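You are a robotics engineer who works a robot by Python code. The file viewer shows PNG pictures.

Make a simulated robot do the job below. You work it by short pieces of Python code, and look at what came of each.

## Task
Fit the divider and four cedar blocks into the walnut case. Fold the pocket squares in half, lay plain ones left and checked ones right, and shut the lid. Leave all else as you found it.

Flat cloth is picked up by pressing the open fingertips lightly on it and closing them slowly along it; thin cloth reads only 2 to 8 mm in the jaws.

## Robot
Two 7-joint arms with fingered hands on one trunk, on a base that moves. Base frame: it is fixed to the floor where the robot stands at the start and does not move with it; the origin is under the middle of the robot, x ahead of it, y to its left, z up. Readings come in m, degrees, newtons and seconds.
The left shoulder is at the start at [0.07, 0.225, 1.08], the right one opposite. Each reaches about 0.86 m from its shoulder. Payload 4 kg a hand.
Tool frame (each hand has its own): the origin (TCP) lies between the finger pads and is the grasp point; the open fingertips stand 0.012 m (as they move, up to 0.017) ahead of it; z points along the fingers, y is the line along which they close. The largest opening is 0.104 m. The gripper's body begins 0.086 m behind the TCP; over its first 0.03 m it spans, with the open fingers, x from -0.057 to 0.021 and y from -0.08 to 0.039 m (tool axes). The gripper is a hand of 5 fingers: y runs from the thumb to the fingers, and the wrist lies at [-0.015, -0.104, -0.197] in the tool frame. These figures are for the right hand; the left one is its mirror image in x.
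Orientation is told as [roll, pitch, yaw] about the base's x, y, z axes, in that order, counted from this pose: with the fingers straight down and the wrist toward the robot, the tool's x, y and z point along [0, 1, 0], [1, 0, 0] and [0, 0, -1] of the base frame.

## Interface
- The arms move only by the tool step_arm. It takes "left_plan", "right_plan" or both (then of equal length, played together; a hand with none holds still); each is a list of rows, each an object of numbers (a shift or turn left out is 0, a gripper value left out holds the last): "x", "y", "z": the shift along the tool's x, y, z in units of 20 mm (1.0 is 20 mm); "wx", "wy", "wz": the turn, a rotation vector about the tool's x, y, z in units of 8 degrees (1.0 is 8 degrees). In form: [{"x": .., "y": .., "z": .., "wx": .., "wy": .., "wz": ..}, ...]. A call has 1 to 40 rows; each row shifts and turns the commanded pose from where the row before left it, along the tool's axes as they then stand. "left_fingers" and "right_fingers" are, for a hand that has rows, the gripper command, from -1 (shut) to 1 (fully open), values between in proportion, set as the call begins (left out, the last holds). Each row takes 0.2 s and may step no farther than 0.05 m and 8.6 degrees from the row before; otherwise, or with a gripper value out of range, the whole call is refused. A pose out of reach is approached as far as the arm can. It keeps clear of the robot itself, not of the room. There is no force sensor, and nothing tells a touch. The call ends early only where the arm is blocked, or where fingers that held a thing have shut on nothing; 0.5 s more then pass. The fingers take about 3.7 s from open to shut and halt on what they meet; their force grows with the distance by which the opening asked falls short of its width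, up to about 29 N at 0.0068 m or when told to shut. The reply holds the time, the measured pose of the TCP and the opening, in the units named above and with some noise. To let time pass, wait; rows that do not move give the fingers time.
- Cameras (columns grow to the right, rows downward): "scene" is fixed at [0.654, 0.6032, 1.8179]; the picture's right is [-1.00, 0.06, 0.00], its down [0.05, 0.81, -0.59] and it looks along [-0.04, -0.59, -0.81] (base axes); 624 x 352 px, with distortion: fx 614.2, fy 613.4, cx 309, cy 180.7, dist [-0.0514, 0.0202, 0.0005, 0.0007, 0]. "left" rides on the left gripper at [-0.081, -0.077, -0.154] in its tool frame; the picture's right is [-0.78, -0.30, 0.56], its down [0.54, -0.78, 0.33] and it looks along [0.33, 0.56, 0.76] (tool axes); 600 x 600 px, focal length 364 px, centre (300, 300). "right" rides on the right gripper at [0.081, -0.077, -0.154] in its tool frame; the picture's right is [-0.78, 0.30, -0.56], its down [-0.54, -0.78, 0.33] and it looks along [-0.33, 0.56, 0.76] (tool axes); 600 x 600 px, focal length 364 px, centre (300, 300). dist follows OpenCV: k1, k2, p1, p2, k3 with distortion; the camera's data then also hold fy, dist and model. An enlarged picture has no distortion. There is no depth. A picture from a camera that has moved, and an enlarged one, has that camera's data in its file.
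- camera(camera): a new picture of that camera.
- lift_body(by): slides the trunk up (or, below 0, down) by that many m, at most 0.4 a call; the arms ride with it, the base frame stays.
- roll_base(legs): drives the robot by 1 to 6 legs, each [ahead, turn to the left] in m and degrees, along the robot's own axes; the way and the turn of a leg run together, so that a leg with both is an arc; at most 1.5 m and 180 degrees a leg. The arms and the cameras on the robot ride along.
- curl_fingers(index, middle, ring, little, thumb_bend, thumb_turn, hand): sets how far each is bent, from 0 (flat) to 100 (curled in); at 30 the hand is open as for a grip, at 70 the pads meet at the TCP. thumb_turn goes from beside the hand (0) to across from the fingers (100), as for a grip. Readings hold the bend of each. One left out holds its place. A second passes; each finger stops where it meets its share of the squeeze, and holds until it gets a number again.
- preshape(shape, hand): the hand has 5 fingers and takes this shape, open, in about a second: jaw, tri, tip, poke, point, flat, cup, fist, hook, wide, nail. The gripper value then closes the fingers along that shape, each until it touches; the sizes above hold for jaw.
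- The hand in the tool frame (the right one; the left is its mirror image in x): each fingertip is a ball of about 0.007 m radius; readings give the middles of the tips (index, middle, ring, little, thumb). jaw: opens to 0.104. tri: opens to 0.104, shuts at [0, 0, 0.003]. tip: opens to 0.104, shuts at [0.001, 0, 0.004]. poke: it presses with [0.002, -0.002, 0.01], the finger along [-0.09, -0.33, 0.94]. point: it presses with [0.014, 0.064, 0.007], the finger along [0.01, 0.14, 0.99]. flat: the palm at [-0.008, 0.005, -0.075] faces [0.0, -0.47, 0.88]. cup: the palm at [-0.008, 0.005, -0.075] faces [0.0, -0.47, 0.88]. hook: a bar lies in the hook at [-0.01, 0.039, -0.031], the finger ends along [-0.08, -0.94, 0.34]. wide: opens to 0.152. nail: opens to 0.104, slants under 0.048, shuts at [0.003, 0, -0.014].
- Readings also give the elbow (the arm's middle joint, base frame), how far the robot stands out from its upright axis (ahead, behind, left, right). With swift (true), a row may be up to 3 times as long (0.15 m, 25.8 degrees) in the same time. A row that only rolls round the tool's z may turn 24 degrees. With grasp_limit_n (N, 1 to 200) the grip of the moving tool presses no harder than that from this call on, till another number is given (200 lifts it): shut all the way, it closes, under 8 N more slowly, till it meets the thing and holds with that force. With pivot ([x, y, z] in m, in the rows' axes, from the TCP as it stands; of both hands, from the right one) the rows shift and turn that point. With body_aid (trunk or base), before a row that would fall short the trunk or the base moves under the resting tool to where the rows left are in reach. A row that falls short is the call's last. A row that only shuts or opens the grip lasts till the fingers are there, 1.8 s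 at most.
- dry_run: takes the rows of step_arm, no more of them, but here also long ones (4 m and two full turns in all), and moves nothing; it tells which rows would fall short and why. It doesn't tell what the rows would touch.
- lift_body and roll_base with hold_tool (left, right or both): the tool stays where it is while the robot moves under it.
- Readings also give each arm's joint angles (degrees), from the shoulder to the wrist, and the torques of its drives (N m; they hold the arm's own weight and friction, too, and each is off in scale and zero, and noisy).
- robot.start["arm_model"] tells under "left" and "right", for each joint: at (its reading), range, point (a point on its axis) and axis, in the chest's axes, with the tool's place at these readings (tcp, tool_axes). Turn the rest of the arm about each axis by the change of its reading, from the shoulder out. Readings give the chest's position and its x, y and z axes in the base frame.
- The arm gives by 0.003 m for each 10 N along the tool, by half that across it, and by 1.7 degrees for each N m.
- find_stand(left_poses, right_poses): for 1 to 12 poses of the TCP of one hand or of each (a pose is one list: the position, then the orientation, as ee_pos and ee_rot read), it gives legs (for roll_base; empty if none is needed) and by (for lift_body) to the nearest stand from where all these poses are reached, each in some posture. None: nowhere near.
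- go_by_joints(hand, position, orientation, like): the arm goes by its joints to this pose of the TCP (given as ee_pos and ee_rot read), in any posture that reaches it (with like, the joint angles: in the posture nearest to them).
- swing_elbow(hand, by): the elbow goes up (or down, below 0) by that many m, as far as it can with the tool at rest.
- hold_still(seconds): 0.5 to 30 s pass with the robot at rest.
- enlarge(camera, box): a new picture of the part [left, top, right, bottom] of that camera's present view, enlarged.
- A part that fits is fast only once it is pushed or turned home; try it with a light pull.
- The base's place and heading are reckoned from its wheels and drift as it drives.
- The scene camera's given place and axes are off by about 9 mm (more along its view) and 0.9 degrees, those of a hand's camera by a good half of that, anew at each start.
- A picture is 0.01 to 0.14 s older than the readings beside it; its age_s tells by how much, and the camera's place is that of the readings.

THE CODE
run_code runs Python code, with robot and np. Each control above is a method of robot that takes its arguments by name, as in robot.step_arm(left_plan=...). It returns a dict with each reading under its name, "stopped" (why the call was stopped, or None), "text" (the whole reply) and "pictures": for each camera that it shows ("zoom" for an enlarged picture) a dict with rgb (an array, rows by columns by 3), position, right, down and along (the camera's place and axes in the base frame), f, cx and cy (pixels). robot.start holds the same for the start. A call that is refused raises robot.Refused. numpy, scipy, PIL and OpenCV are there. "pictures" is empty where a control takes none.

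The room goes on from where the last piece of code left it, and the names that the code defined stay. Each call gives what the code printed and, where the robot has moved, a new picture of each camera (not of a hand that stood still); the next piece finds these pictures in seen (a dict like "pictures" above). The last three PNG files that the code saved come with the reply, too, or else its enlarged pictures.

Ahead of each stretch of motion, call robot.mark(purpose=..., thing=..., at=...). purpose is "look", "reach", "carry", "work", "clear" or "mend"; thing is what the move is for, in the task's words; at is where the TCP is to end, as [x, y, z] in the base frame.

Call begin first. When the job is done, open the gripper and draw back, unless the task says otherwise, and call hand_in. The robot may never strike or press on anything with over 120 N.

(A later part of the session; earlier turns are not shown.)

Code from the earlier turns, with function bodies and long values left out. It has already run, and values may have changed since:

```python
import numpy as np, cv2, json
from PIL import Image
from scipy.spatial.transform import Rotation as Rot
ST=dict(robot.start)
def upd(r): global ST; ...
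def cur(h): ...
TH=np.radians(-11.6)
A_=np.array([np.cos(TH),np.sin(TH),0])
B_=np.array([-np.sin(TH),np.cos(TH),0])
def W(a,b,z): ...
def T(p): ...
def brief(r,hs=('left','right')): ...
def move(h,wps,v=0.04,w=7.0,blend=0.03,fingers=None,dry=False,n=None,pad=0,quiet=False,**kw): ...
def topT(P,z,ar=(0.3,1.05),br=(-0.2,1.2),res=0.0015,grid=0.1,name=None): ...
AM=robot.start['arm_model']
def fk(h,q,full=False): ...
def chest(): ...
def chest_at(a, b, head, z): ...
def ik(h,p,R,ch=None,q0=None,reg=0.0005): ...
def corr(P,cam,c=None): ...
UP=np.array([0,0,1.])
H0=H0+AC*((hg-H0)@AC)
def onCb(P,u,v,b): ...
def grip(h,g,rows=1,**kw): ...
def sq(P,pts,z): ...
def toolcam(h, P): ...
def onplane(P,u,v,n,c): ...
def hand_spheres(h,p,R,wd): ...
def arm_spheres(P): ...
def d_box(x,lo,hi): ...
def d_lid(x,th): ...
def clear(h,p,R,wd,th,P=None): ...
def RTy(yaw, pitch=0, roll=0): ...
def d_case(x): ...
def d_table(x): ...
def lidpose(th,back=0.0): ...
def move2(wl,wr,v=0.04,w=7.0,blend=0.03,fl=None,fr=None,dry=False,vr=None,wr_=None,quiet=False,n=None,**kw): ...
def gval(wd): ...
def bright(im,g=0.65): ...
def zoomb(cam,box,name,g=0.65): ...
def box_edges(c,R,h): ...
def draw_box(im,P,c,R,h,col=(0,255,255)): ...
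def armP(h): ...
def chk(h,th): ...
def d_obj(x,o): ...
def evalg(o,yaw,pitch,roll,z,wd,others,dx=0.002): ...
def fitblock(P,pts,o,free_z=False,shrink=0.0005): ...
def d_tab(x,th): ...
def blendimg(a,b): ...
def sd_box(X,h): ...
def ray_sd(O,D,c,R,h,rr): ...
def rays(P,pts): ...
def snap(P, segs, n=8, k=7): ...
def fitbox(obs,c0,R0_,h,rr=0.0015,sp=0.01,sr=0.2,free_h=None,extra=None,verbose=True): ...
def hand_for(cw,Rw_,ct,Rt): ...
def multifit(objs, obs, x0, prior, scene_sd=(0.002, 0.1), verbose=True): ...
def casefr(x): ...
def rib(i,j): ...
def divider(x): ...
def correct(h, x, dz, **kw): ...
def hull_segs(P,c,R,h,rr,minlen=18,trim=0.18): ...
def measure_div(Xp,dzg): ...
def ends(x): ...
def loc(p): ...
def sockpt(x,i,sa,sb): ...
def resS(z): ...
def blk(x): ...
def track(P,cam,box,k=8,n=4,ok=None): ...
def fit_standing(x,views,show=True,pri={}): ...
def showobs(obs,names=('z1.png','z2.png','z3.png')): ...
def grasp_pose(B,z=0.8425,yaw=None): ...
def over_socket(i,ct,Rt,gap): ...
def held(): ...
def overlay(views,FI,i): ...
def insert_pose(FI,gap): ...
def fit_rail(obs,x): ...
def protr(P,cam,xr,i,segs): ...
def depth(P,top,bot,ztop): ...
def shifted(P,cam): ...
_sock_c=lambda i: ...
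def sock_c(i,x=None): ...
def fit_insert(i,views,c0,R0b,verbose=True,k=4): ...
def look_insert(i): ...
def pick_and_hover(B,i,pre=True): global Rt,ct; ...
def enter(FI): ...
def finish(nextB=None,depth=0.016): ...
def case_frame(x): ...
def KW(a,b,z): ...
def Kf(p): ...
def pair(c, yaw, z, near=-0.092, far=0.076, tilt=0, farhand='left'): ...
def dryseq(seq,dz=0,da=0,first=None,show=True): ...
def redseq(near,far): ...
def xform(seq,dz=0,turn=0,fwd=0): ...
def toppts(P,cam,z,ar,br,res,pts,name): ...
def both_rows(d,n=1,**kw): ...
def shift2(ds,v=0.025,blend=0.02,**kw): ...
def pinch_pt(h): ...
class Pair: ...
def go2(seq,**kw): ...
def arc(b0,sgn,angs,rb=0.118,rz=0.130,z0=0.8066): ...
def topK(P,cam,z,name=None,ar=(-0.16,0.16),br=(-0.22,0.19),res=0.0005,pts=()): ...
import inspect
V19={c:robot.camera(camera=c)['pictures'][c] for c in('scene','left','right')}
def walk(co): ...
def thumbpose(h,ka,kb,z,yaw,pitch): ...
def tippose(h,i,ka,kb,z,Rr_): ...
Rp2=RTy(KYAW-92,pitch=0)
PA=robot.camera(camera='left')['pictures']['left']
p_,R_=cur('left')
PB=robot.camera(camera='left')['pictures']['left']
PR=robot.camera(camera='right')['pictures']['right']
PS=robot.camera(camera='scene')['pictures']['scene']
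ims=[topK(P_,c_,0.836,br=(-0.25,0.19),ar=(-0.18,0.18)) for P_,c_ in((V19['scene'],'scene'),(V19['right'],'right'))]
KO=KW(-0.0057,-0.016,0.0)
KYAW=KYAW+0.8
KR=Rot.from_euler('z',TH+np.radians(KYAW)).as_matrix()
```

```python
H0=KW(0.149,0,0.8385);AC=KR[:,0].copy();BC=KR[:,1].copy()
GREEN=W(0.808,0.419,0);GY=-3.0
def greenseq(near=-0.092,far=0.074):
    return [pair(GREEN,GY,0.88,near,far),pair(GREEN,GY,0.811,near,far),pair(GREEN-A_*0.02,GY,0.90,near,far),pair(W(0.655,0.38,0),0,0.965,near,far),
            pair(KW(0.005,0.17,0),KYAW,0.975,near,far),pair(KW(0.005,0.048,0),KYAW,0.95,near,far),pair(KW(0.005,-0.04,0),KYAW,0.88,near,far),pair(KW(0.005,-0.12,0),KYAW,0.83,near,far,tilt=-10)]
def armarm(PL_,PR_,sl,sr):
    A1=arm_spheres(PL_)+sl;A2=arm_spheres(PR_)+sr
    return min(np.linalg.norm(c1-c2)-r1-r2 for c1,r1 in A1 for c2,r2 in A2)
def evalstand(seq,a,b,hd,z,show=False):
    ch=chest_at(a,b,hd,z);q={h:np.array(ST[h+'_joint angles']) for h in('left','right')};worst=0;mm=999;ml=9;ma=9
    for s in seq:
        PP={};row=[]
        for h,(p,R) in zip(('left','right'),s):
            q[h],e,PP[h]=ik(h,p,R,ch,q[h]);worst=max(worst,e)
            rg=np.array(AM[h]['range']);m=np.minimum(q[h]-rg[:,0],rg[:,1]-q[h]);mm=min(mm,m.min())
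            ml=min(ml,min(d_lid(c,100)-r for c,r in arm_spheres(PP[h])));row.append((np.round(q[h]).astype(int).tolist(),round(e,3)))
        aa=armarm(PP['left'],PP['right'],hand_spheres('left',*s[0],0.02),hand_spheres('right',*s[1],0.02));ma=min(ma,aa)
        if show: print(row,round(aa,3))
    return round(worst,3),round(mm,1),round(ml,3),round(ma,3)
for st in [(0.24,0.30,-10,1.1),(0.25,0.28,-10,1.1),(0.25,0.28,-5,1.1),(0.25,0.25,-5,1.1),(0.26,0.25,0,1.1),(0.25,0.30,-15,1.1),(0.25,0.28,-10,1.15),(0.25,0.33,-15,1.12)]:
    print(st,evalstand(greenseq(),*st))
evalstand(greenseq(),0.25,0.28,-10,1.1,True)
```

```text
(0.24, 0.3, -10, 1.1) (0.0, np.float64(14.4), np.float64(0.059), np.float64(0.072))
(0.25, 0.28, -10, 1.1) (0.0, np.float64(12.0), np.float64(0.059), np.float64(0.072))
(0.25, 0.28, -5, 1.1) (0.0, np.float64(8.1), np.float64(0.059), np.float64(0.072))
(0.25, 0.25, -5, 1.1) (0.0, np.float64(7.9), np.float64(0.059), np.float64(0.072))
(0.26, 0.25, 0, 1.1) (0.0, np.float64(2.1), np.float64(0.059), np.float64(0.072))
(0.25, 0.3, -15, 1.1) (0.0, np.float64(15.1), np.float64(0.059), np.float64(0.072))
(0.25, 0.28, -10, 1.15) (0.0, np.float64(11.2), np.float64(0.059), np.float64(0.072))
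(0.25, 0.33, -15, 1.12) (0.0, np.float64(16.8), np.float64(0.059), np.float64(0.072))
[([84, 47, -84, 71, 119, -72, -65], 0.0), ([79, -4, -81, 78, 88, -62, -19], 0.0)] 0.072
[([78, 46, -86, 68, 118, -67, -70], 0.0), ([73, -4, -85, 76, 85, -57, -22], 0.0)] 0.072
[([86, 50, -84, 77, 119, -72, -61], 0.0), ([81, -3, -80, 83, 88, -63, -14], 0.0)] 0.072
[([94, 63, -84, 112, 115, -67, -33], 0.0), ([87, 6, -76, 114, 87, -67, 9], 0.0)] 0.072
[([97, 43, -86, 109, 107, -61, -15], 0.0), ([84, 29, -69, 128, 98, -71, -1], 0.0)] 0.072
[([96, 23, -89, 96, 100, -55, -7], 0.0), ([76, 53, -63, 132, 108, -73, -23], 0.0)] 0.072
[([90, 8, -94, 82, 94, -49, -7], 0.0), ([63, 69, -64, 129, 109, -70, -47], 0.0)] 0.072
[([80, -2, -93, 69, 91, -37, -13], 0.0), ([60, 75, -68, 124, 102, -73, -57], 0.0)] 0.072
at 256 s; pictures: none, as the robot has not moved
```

```python
def base_now():
    x,y,hd=ST['robot x, y, heading'];t=T(np.array([x,y,0.]));return t[0],t[1],hd-np.degrees(TH)
def simlegs(legs,st=None):
    a,b,hd=base_now() if st is None else st
    for d,t in legs:
        if abs(t)<1e-6: c=d
        else: c=d*np.sin(np.radians(t)/2)/(np.radians(t)/2)
        a+=c*np.cos(np.radians(hd+t/2));b+=c*np.sin(np.radians(hd+t/2));hd+=t
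    return np.round([a,b,hd],3)
print(base_now());legs=[[0,76],[0.12,0],[0.05,-88]];print(simlegs(legs))
tr=pair(W(0.575,0.335,0),9,1.04,-0.092,0.074)
pl_,Rl_=cur('left');pr_,Rr_=cur('right')
seq=[((pl_+UP*0.07-A_*0.02+B_*0.04,Rl_),(pr_+UP*0.06-A_*0.01+B_*0.04,Rr_)),tr]
r=go2(seq,dry=True,v=0.045,blend=0.06)
```

```text
(np.float64(0.17821122413826931), np.float64(0.15530643770024324), np.float64(1.799999999999999))
[  0.241   0.298 -10.2  ]
11 every row is in reach
left fingertips at the last pose, as now bent (base frame): [[0.697, 0.189, 1.037], [0.714, 0.188, 1.036], [0.731, 0.187, 1.04], [0.745, 0.184, 1.052], [0.705, 0.232, 1.036]]
right fingertips at the last pose, as now bent (base frame): [[0.534, 0.232, 1.037], [0.551, 0.231, 1.037], [0.567, 0.231, 1.041], [0.582, 0.233, 1.053], [0.539, 0.201, 1.038]]
at 256 s; pictures: scene
```

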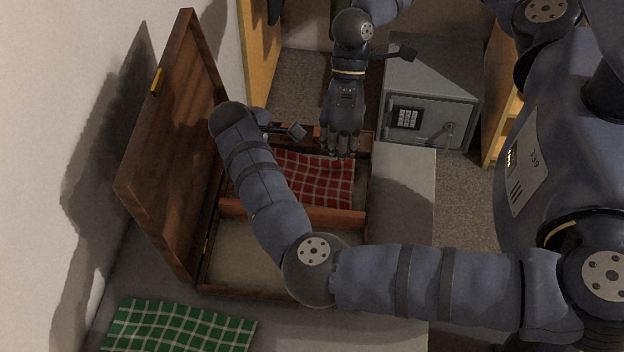

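```python
robot.mark(purpose='reach',thing='green checked pocket square',at=pair(GREEN,GY,0.811,-0.092,0.074)[0][0].tolist())
r=go2(seq,v=0.045,blend=0.06,fl=gval(0.06),fr=gval(0.052))
V20={c:robot.camera(camera=c)['pictures'][c] for c in('scene','left','right')}
a1=topT(corr(V20['right'],'right'),0.803,ar=(0.3,1.0),br=(0.0,1.0),res=0.001,grid=0.05,name='t.png')
```

```text
left pos [0.7041 0.2097 1.0391] T [0.6476 0.347  1.0391] rot [0.1, -0.3, -92.4] w 0.0583 q [92.6, 59.2, -85.6, 106.7, 115.4, -65.6, -38.6] elb [0.54, 0.564, 1.203]
right pos [0.5396 0.2159 1.0409] T [0.4852 0.32   1.0409] rot [-0.1, -0.3, 87.2] w 0.0506 q [87.5, 7.3, -79.5, 112.2, 86.2, -63.4, 8.4] elb [0.555, -0.196, 1.182]
stopped None clock 259.8 chest [0.2037, 0.1164, 1.1924] base [0.2058, 0.1163, -9.8]
at 260 s; pictures: scene, right, left, t.png
```

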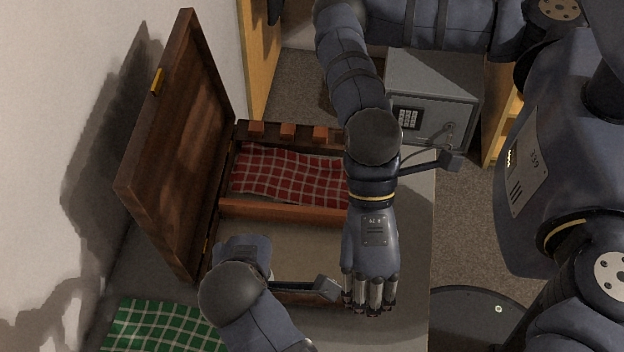

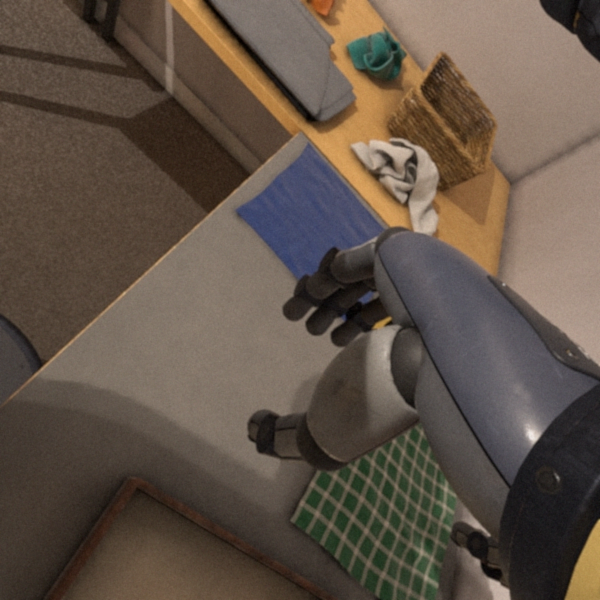

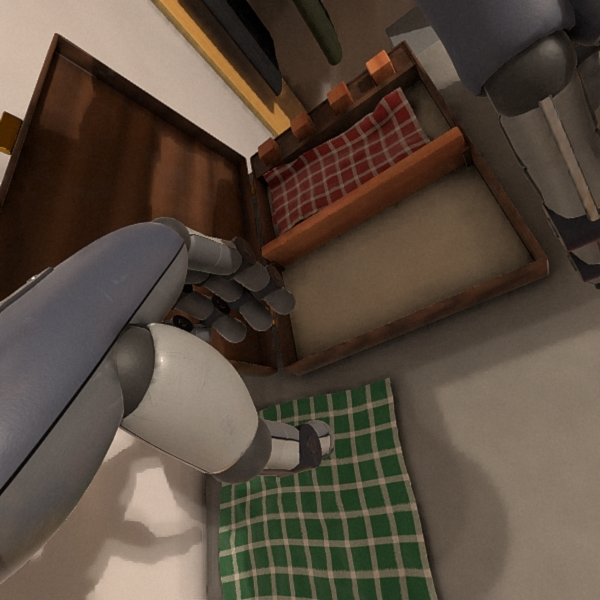

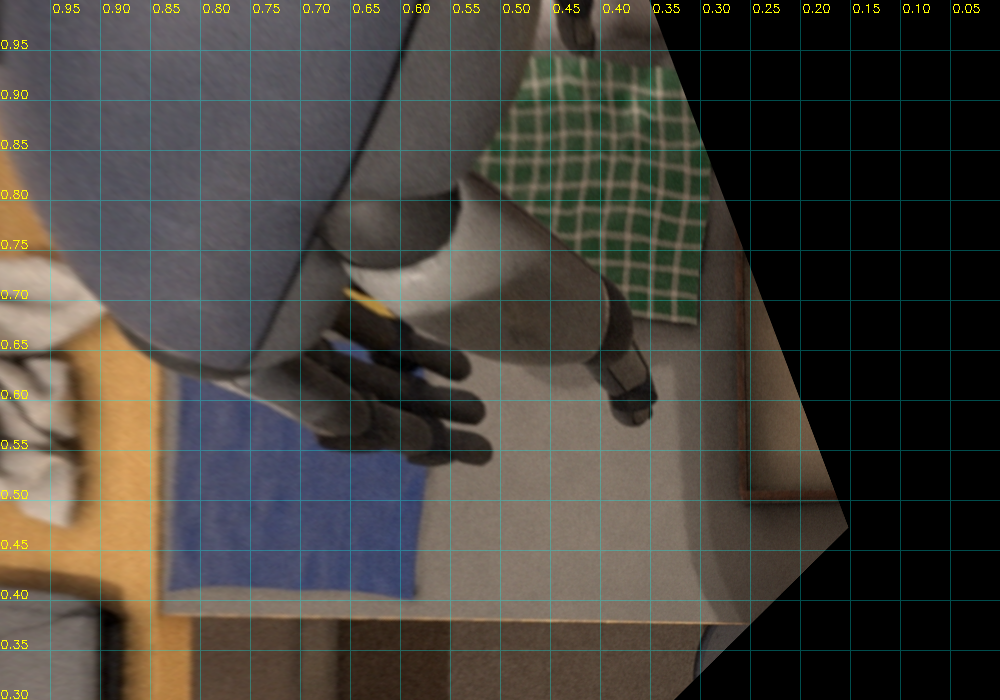

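```python
r=upd(robot.roll_base(legs=legs));print(r['stopped'],base_now())
if not r['stopped']:
    r=upd(robot.lift_body(by=-0.07))
brief(r)
V21={c:robot.camera(camera=c)['pictures'][c] for c in('scene','left','right')}
ims=[topT(corr(V21[c],c),0.803,ar=(0.45,1.0),br=(0.0,0.65),res=0.0008,grid=0.05) for c in('left','right')]
Image.fromarray(np.hstack(ims)).save('t.png')
```

```text
None (np.float64(0.2402911524867554), np.float64(0.29698305008297504), np.float64(-14.000000000000002))
left pos [0.8036 0.1941 0.9706] T [0.7482 0.3517 0.9706] rot [0.1, -0.3, -108.4] w 0.0583 q [92.8, 59.1, -85.4, 106.6, 115.6, -65.9, -38.5] elb [0.744, 0.579, 1.132]
right pos [0.6467 0.2456 0.9718] T [0.5841 0.3706 0.9718] rot [-0.2, -0.3, 71.3] w 0.0506 q [87.6, 7.3, -79.4, 112.2, 86.3, -63.5, 8.5] elb [0.549, -0.154, 1.112]
stopped None clock 269.5 chest [0.2966, 0.2422, 1.1215] base [0.2952, 0.2426, -25.6]
at 270 s; pictures: scene, right, left, t.png
```

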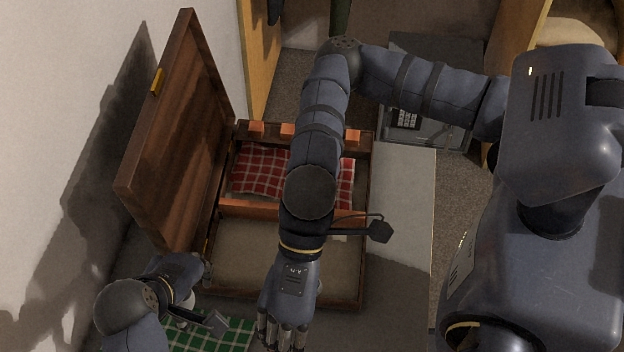

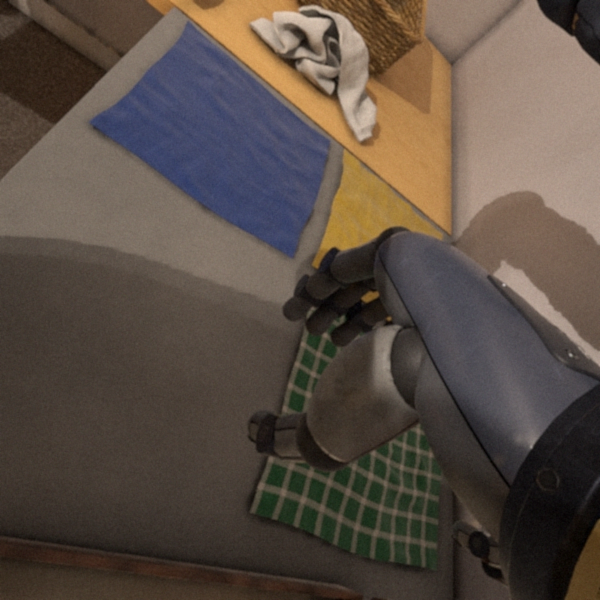

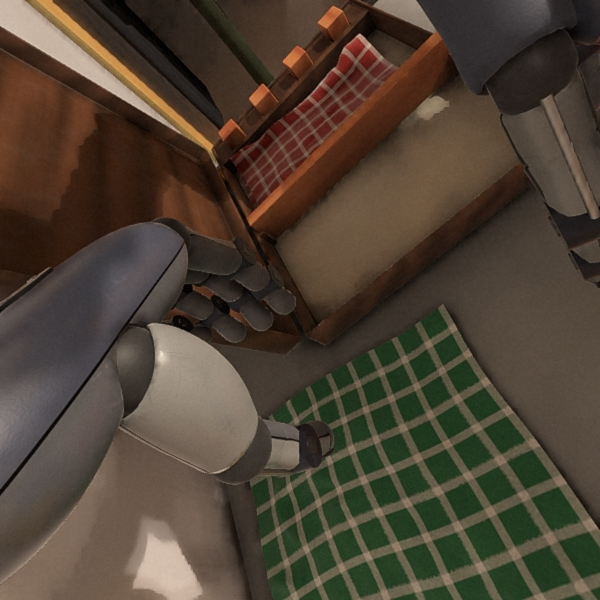

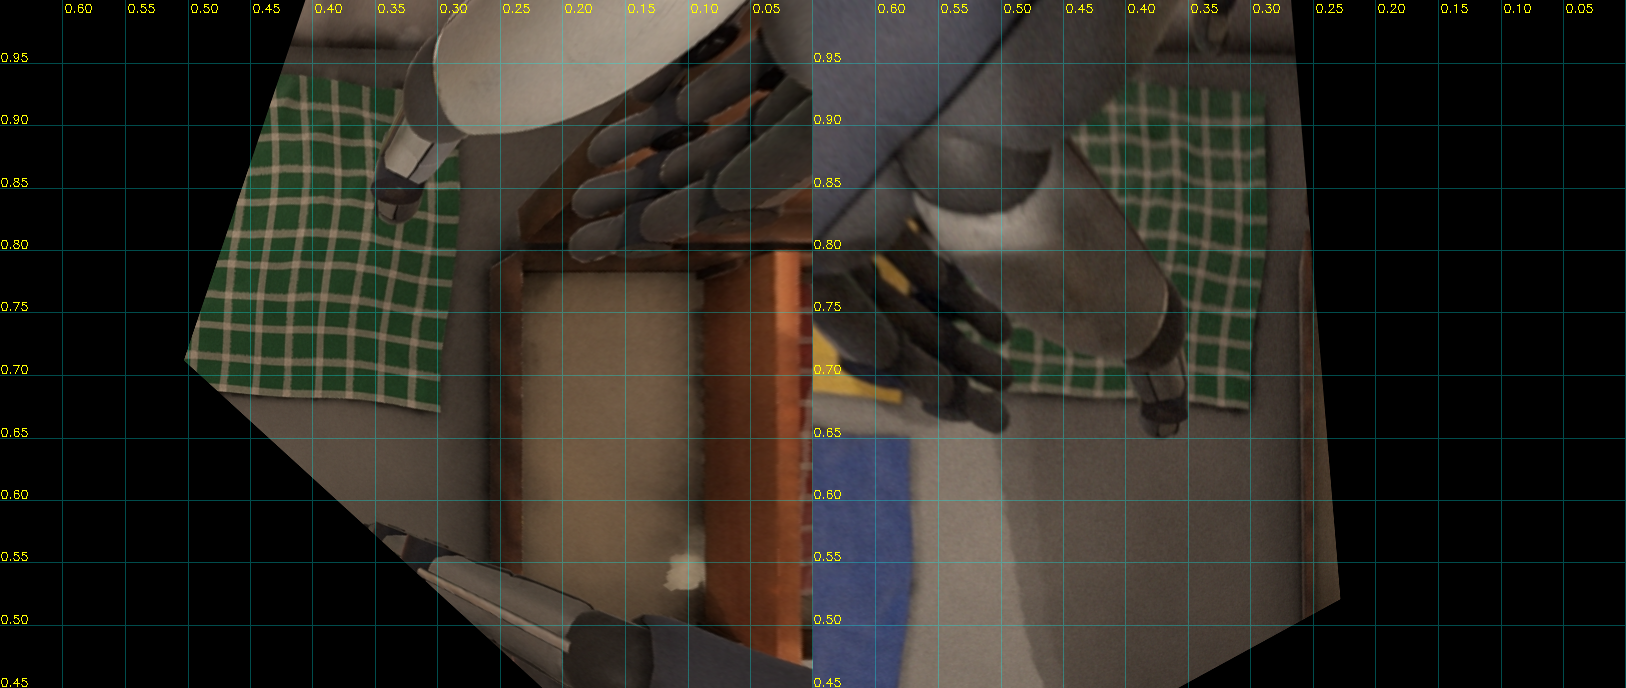

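```python
GREEN=W(0.805,0.4175,0);GY=-3.3
hov=pair(GREEN,GY,0.845,-0.092,0.074)
mid=pair(W(0.76,0.42,0),GY,0.93,-0.092,0.074)
r=go2([mid,hov],dry=True,v=0.04,blend=0.06)
for h,(p,R) in zip(('left','right'),hov): print(h,clear(h,p,R,0.06,100))
for h,(p,R) in zip(('left','right'),mid): print(h,clear(h,p,R,0.06,100))
if 'every row' in r['text']:
    r=go2([mid,hov],v=0.04,blend=0.06)
    V22={c:robot.camera(camera=c)['pictures'][c] for c in('left','right')}
    def tips(h):
        p,R=cur(h);return [p+R@np.array(t) for t in ST[h+'_fingertips']]
    def clothview(V,ar,br,name,res=0.0005,z=0.803,gamma=0.6):
        pts=[t for h in('left','right') for t in (tips(h)[0],tips(h)[1],tips(h)[4],cur(h)[0])]
        ims=[]
        for c in('left','right'):
            P_=dict(V[c]);P_['rgb']=bright(P_['rgb'],gamma);im=topT(corr(P_,c),z,ar=ar,br=br,res=res,grid=0.05)
            for p in pts:
                t=T(p);cv2.drawMarker(im,(int(round((br[1]-t[1])/res)),int(round((ar[1]-t[0])/res))),(255,0,255),cv2.MARKER_CROSS,12,1)
            ims.append(im)
        Image.fromarray(np.hstack(ims)).save(name)
    clothview(V22,(0.64,0.98),(0.25,0.60),'t.png',res=0.0004)
```

```text
7 every row is in reach
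left fingertips at the last pose, as now bent (base frame): [[0.928, 0.194, 0.84], [0.946, 0.19, 0.84], [0.962, 0.185, 0.844], [0.975, 0.179, 0.856], [0.954, 0.264, 0.841]]
right fingertips at the last pose, as now bent (base frame): [[0.787, 0.304, 0.84], [0.803, 0.3, 0.84], [0.82, 0.295, 0.844], [0.834, 0.294, 0.857], [0.775, 0.238, 0.841]]
left {'hand_lid': 0.108, 'wall': 0.015, 'table': 0.031}
right {'hand_lid': 0.075, 'wall': 0.189, 'table': 0.031}
left {'hand_lid': 0.096, 'wall': 0.06, 'table': 0.117}
right {'hand_lid': 0.13, 'wall': 0.234, 'table': 0.117}
left pos [0.9441 0.228  0.843 ] T [0.879  0.4132 0.843 ] rot [0.0, -0.1, -105.1] w 0.0583 q [79.9, 50.7, -88.0, 72.0, 120.0, -65.0, -67.9] elb [0.762, 0.537, 1.082]
right pos [0.7843 0.2701 0.8439] T [0.714  0.4223 0.8439] rot [0.0, 0.0, 75.1] w 0.0506 q [77.1, -7.1, -88.2, 72.8, 92.1, -55.3, -26.0] elb [0.574, -0.074, 1.049]
stopped None clock 271.4 chest [0.297, 0.2424, 1.121] base [0.2951, 0.2426, -25.6]
at 271 s; pictures: scene, right, left, t.png
```

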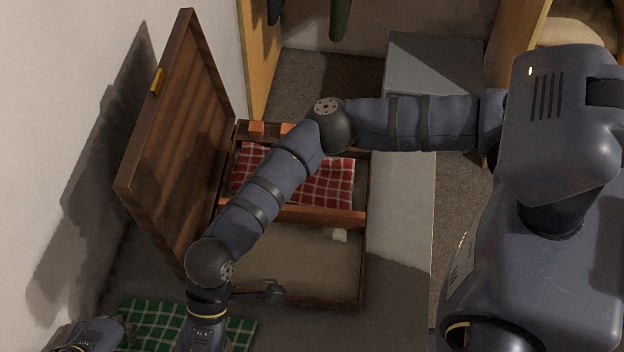

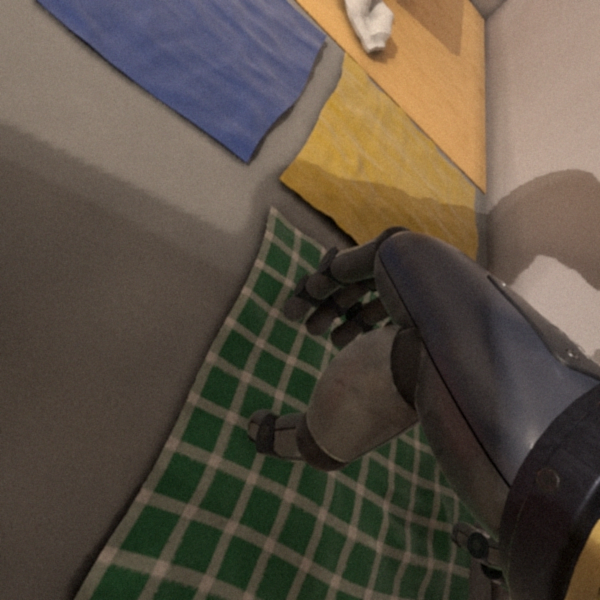

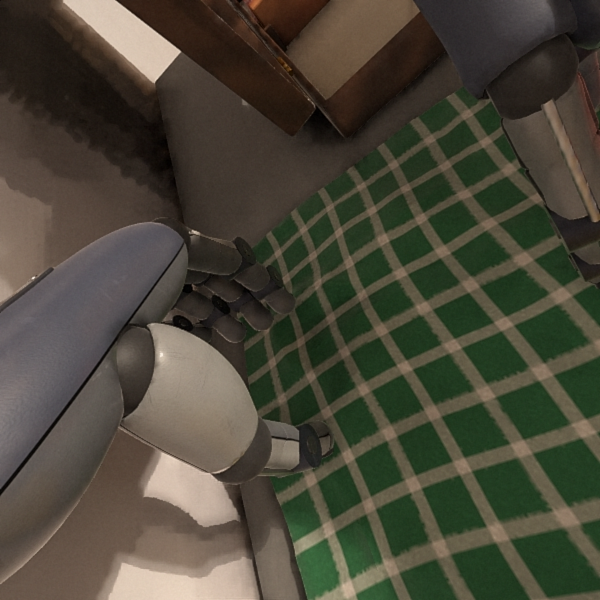

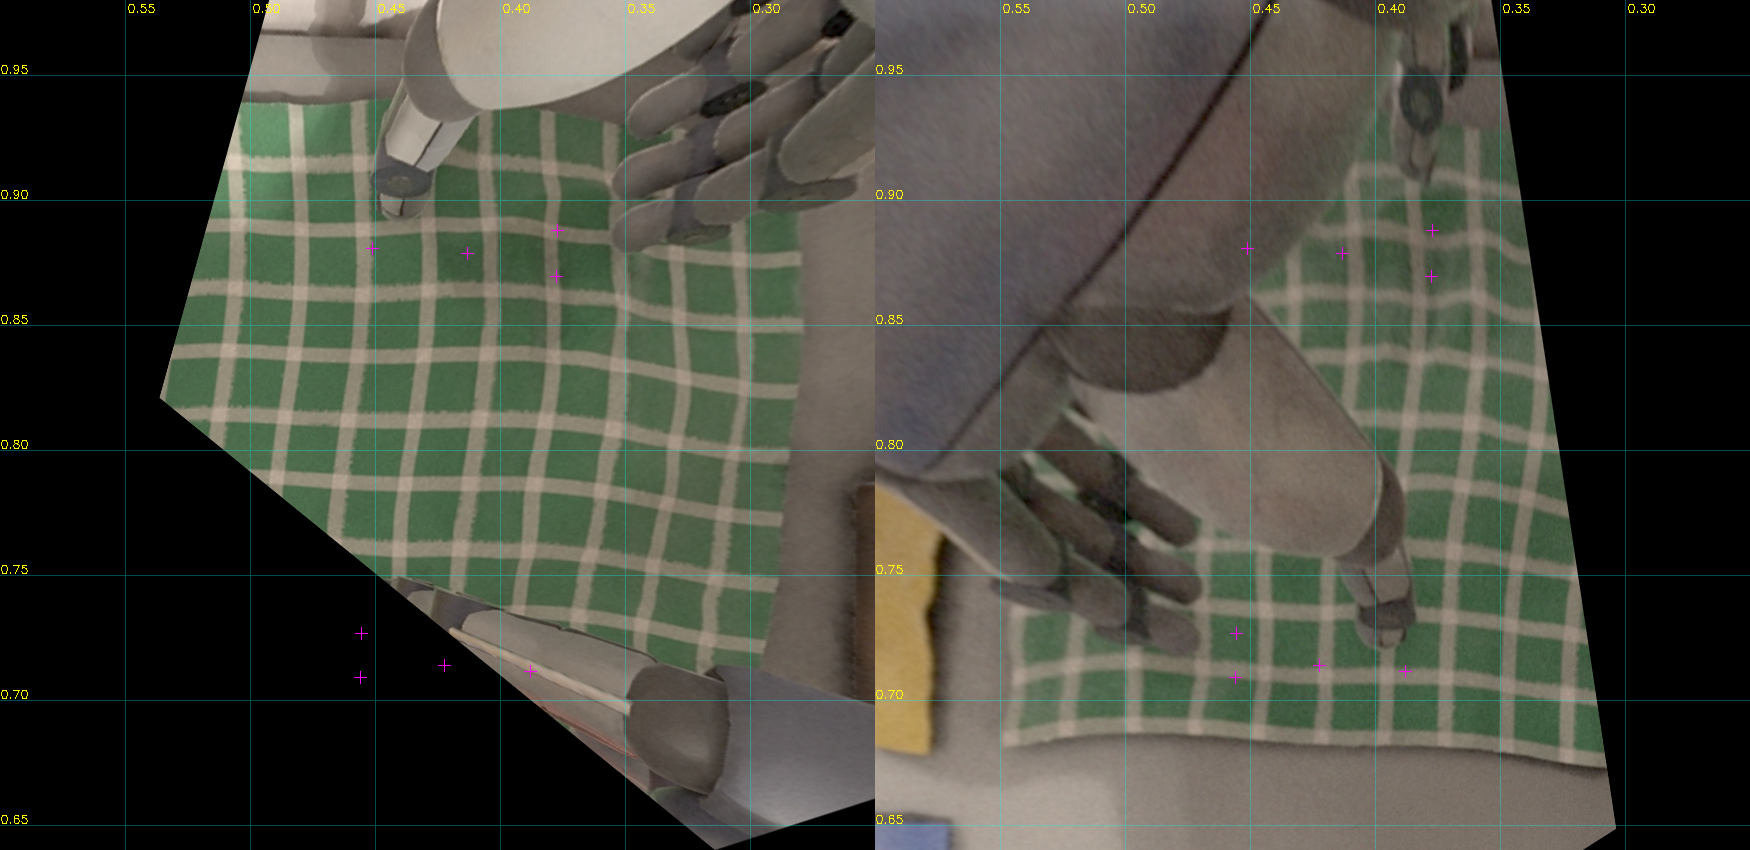

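```python
GY=-4.3
gl=(W(0.879,0.410,0.826),RTy(GY-90,pitch=-1.2));gr=(W(0.714,0.4235,0.8103),RTy(GY+90,pitch=-1.2))
robot.mark(purpose='reach',thing='green checked pocket square',at=gr[0].tolist())
r=move2([gl],[gr],n=5,quiet=True)
print(np.round([T(t) for t in tips('right')],4),T(cur('right')[0]))
robot.mark(purpose='work',thing='green checked pocket square: pinch its centre line',at=gr[0].tolist())
r=grip('right',-1,rows=2,grasp_limit_n=7)
print(r['stopped'],ST['right_gripper_width'],ST['right_bend'],ST['clock'])
V23={c:robot.camera(camera=c)['pictures'][c] for c in('left','right')}
clothview(V23,(0.64,0.98),(0.25,0.60),'t.png',res=0.0004)
```

```text
[[0.7101 0.4576 0.8088]
 [0.7273 0.457  0.8088]
 [0.7447 0.4555 0.8131]
 [0.7585 0.4565 0.8253]
 [0.7107 0.3881 0.8085]] [0.714  0.4239 0.812 ]
stopped in row 1 (right hand): the held thing left the tool; the commanded pose is now the measured one 0.0 [72.0, 72.0, 72.0, 72.0, 65.0, 100.0] 276.3
at 276 s; pictures: scene, right, left, t.png
```

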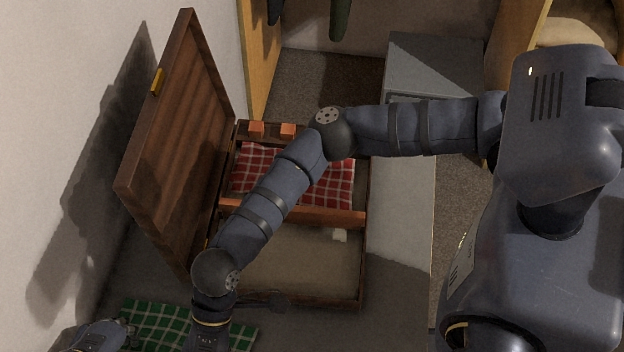

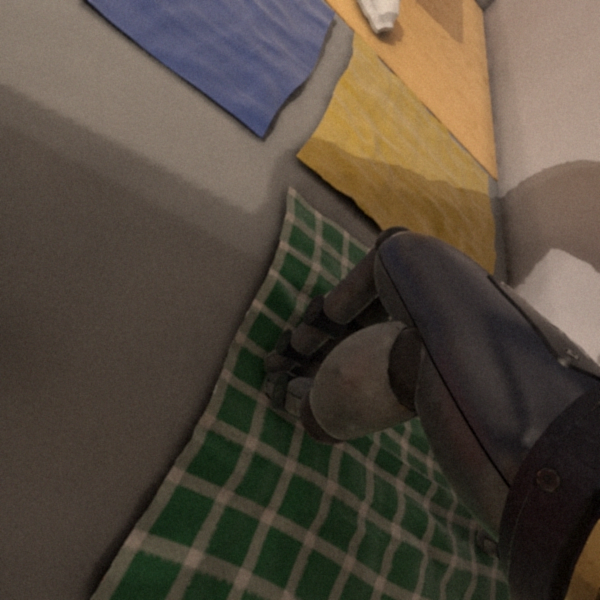

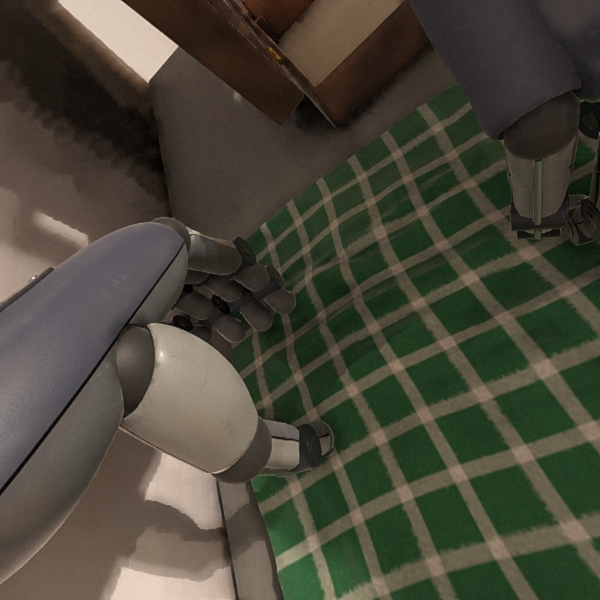

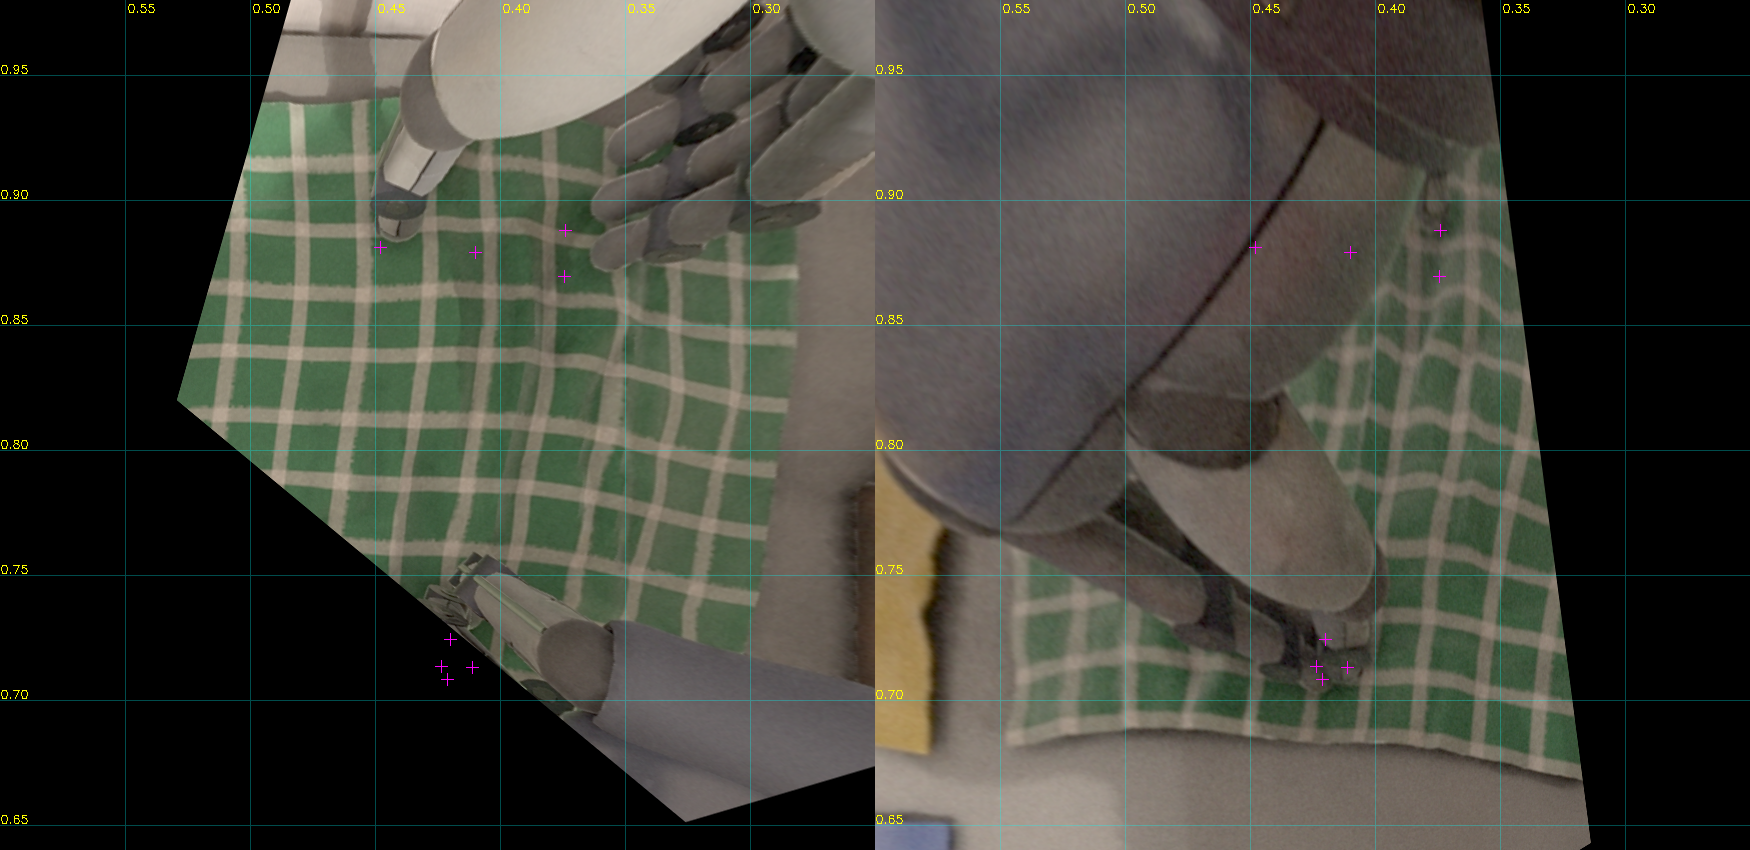

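```python
print(T(cur('right')[0]),ST['right_joint torques'],ST['right_fingertips'])
robot.mark(purpose='mend',thing='green checked pocket square: pinch again',at=W(0.714,0.4245,0.8095).tolist())
r=move('right',[(W(0.714,0.4245,0.822),RTy(GY+90,pitch=-0.8))],n=2,pad=7,fingers=gval(0.07),grasp_limit_n=15)
print(ST['right_joint torques'],ST['right_fingertips'])
V23={c:robot.camera(camera=c)['pictures'][c] for c in('left','right')}
clothview(V23,(0.64,0.98),(0.25,0.60),'t.png',res=0.0004)
```

```text
[0.7134 0.4234 0.8118] [15.85, -2.3, 8.52, 1.52, 0.34, 0.66, 0.0] [[0.005, -0.0028, 0.0024], [-0.0111, -0.0026, 0.0034], [-0.0276, -0.0013, 0.0003], [-0.0421, 0.0006, -0.0115], [-0.0009, -0.0123, 0.0019]]
right pos [0.7851 0.2724 0.822 ] T [0.7143 0.4247 0.822 ] rot [-0.2, -0.7, 74.0] w 0.0667 q [74.4, -7.1, -89.0, 72.2, 89.6, -53.0, -25.8] elb [0.57, -0.073, 1.034]
stopped None clock 278.3 chest [0.297, 0.2422, 1.121] base [0.2952, 0.2426, -25.6]
[15.98, -2.88, 8.39, 1.42, 0.29, 0.67, 0.02] [[0.0068, 0.0418, 0.0044], [-0.0111, 0.0426, 0.0042], [-0.0285, 0.0419, -0.0001], [-0.0432, 0.0423, -0.0139], [0.0005, -0.0432, 0.0031]]
at 278 s; pictures: scene, right, t.png
```

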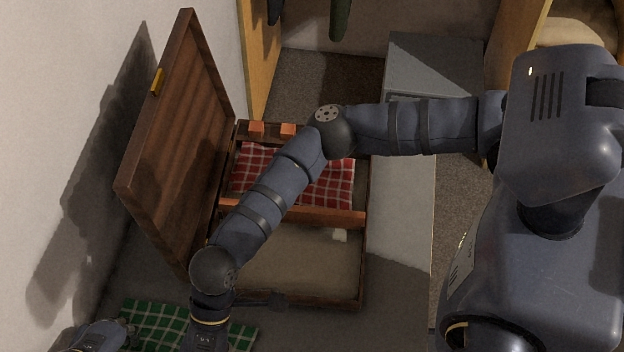

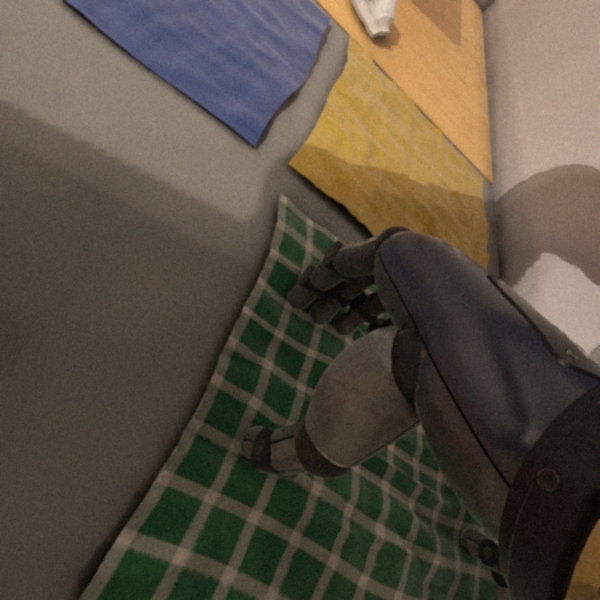

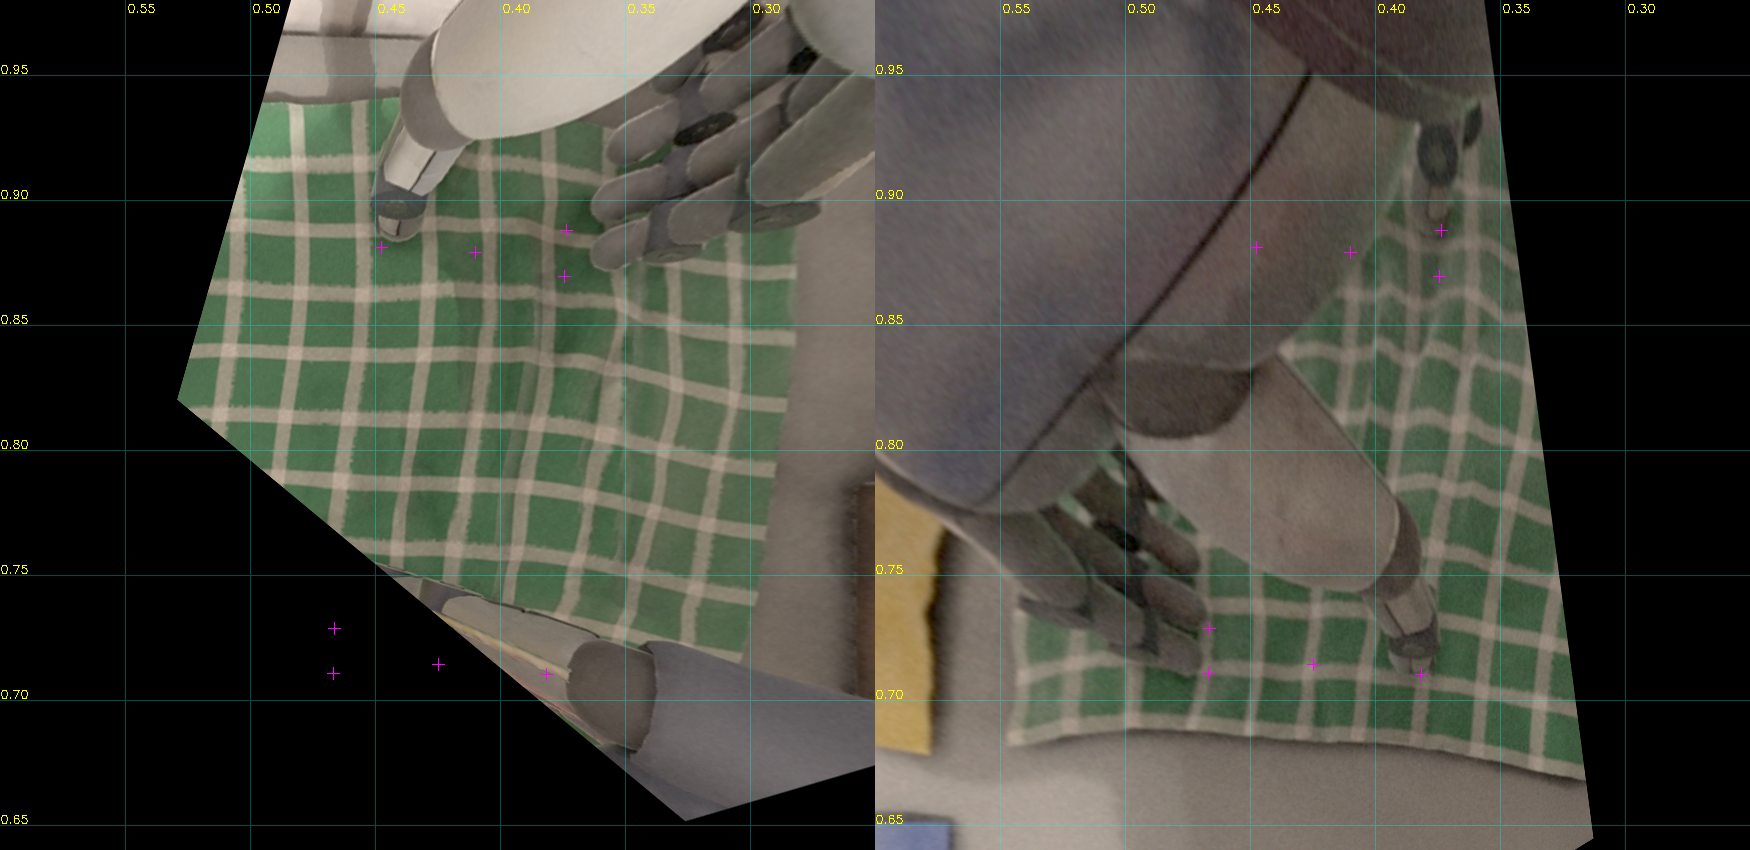

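```python
def jac(h):
    c,Rc_=chest();t,Rt_,P,Ax=fk(h,ST[h+'_joint angles'],True);return Rc_@np.cross(Ax,t-P).T
def fz(h,tq0):
    J=jac(h);d=np.array(ST[h+'_joint torques'])-np.array(tq0);j=J[2]
    return round(float(-(j@d)/(j@j)),1)
TQ={h:np.array(ST[h+'_joint torques']) for h in('left','right')}
r=move('right',[(W(0.714,0.4265,0.8088),RTy(GY+90,pitch=-0.8))],n=3,pad=1,quiet=True)
print(T(cur('right')[0]),ST['right_ee_rot'],'Fz',fz('right',TQ['right']),ST['right_joint torques'],np.round([T(t) for t in tips('right')],4))
robot.mark(purpose='work',thing='green checked pocket square: pinch its centre line',at=W(0.714,0.4265,0.8088).tolist())
r=grip('right',gval(0.04),rows=2,grasp_limit_n=15)
print(r['stopped'],ST['right_gripper_width'],ST['right_bend'],ST['clock'])
print(T(cur('right')[0]),ST['right_ee_rot'],'Fz',fz('right',TQ['right']),np.round([T(t) for t in tips('right')],4))
V23={c:robot.camera(camera=c)['pictures'][c] for c in('left','right')}
clothview(V23,(0.64,0.98),(0.25,0.60),'t.png',res=0.0004)
```

```text
[0.7137 0.4273 0.8117] [0.3, -0.5, 74.0] Fz 5.1 [14.5, -2.77, 5.87, 0.81, 0.14, 0.21, 0.0] [[0.7102 0.4696 0.8077]
 [0.728  0.4679 0.8071]
 [0.7454 0.4669 0.812 ]
 [0.7601 0.4661 0.8257]
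 [0.7103 0.3836 0.8081]]
stopped in row 2 (right hand): the held thing left the tool; the commanded pose is now the measured one 0.0397 [54.0, 54.0, 54.0, 55.0, 56.0, 100.0] 281.6
[0.713  0.4295 0.8126] [0.3, -0.7, 74.0] Fz 3.5 [[0.7092 0.4579 0.8091]
 [0.7265 0.4577 0.8093]
 [0.7422 0.455  0.8131]
 [0.7573 0.4558 0.8248]
 [0.7105 0.4003 0.8081]]
at 282 s; pictures: scene, right, t.png
```

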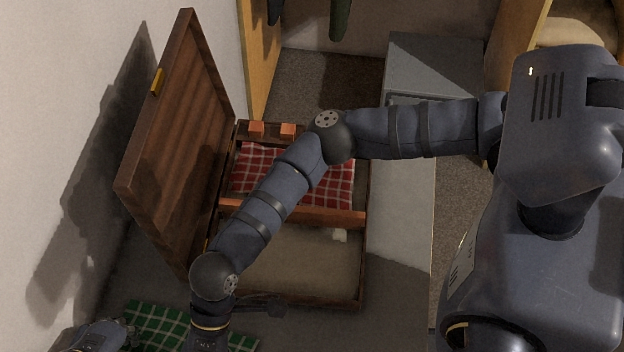

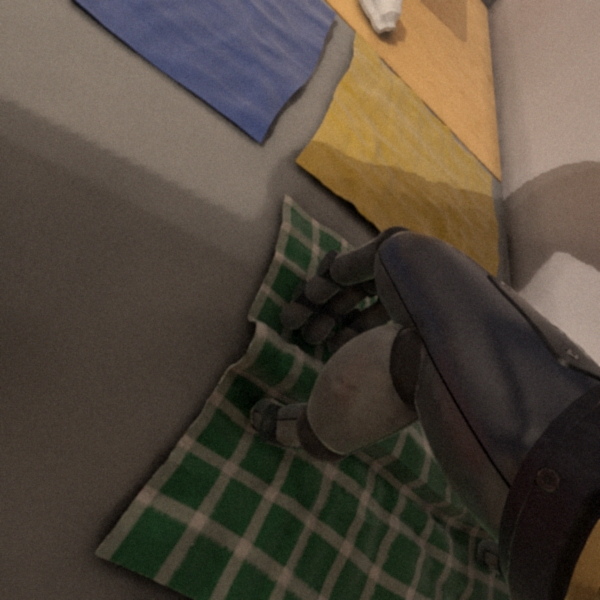

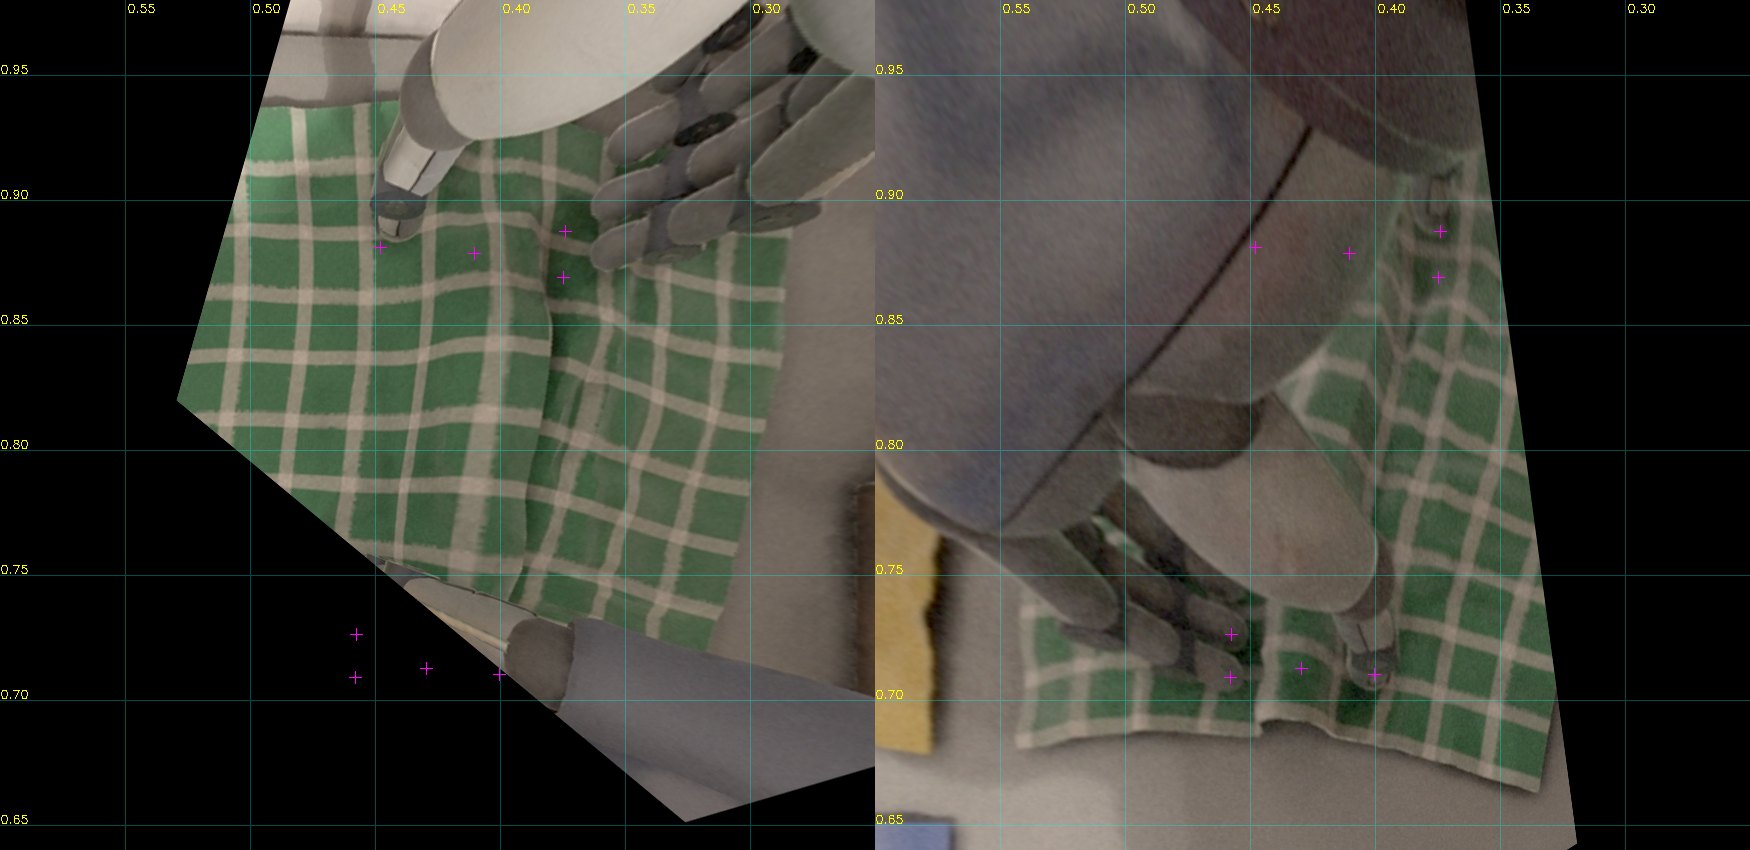

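```python
r=move('right',[(W(0.7135,0.4290,0.8092),RTy(GY+90,pitch=0.6))],n=1,pad=1,quiet=True)
print(T(cur('right')[0]),ST['right_ee_rot'],'Fz',fz('right',TQ['right']),np.round([T(t) for t in tips('right')],4)[[0,1,4]])
r=grip('right',-1,rows=2,grasp_limit_n=15)
print(r['stopped'],ST['right_gripper_width'],ST['right_bend'],ST['clock'])
print(T(cur('right')[0]),ST['right_ee_rot'],'Fz',fz('right',TQ['right']),np.round([T(t) for t in tips('right')],4)[[0,1,4]])
V23={c:robot.camera(camera=c)['pictures'][c] for c in('left','right')}
clothview(V23,(0.64,0.98),(0.25,0.60),'t.png',res=0.0004)
zoomb('right',[170,250,400,480],'z1.png',0.5)
```

```text
[0.7134 0.4294 0.8119] [0.0, 0.1, 74.1] Fz 9.4 [[0.7094 0.4566 0.8078]
 [0.7269 0.4576 0.8082]
 [0.7118 0.3979 0.8092]]
None 0.0388 [55.0, 55.0, 54.0, 55.0, 55.0, 100.0] 287.9
[0.7136 0.4297 0.812 ] [0.1, -0.1, 74.0] Fz 10.0 [[0.7096 0.4568 0.808 ]
 [0.7267 0.4563 0.8089]
 [0.7115 0.402  0.8088]]
at 288 s; pictures: scene, t.png, z1.png
```

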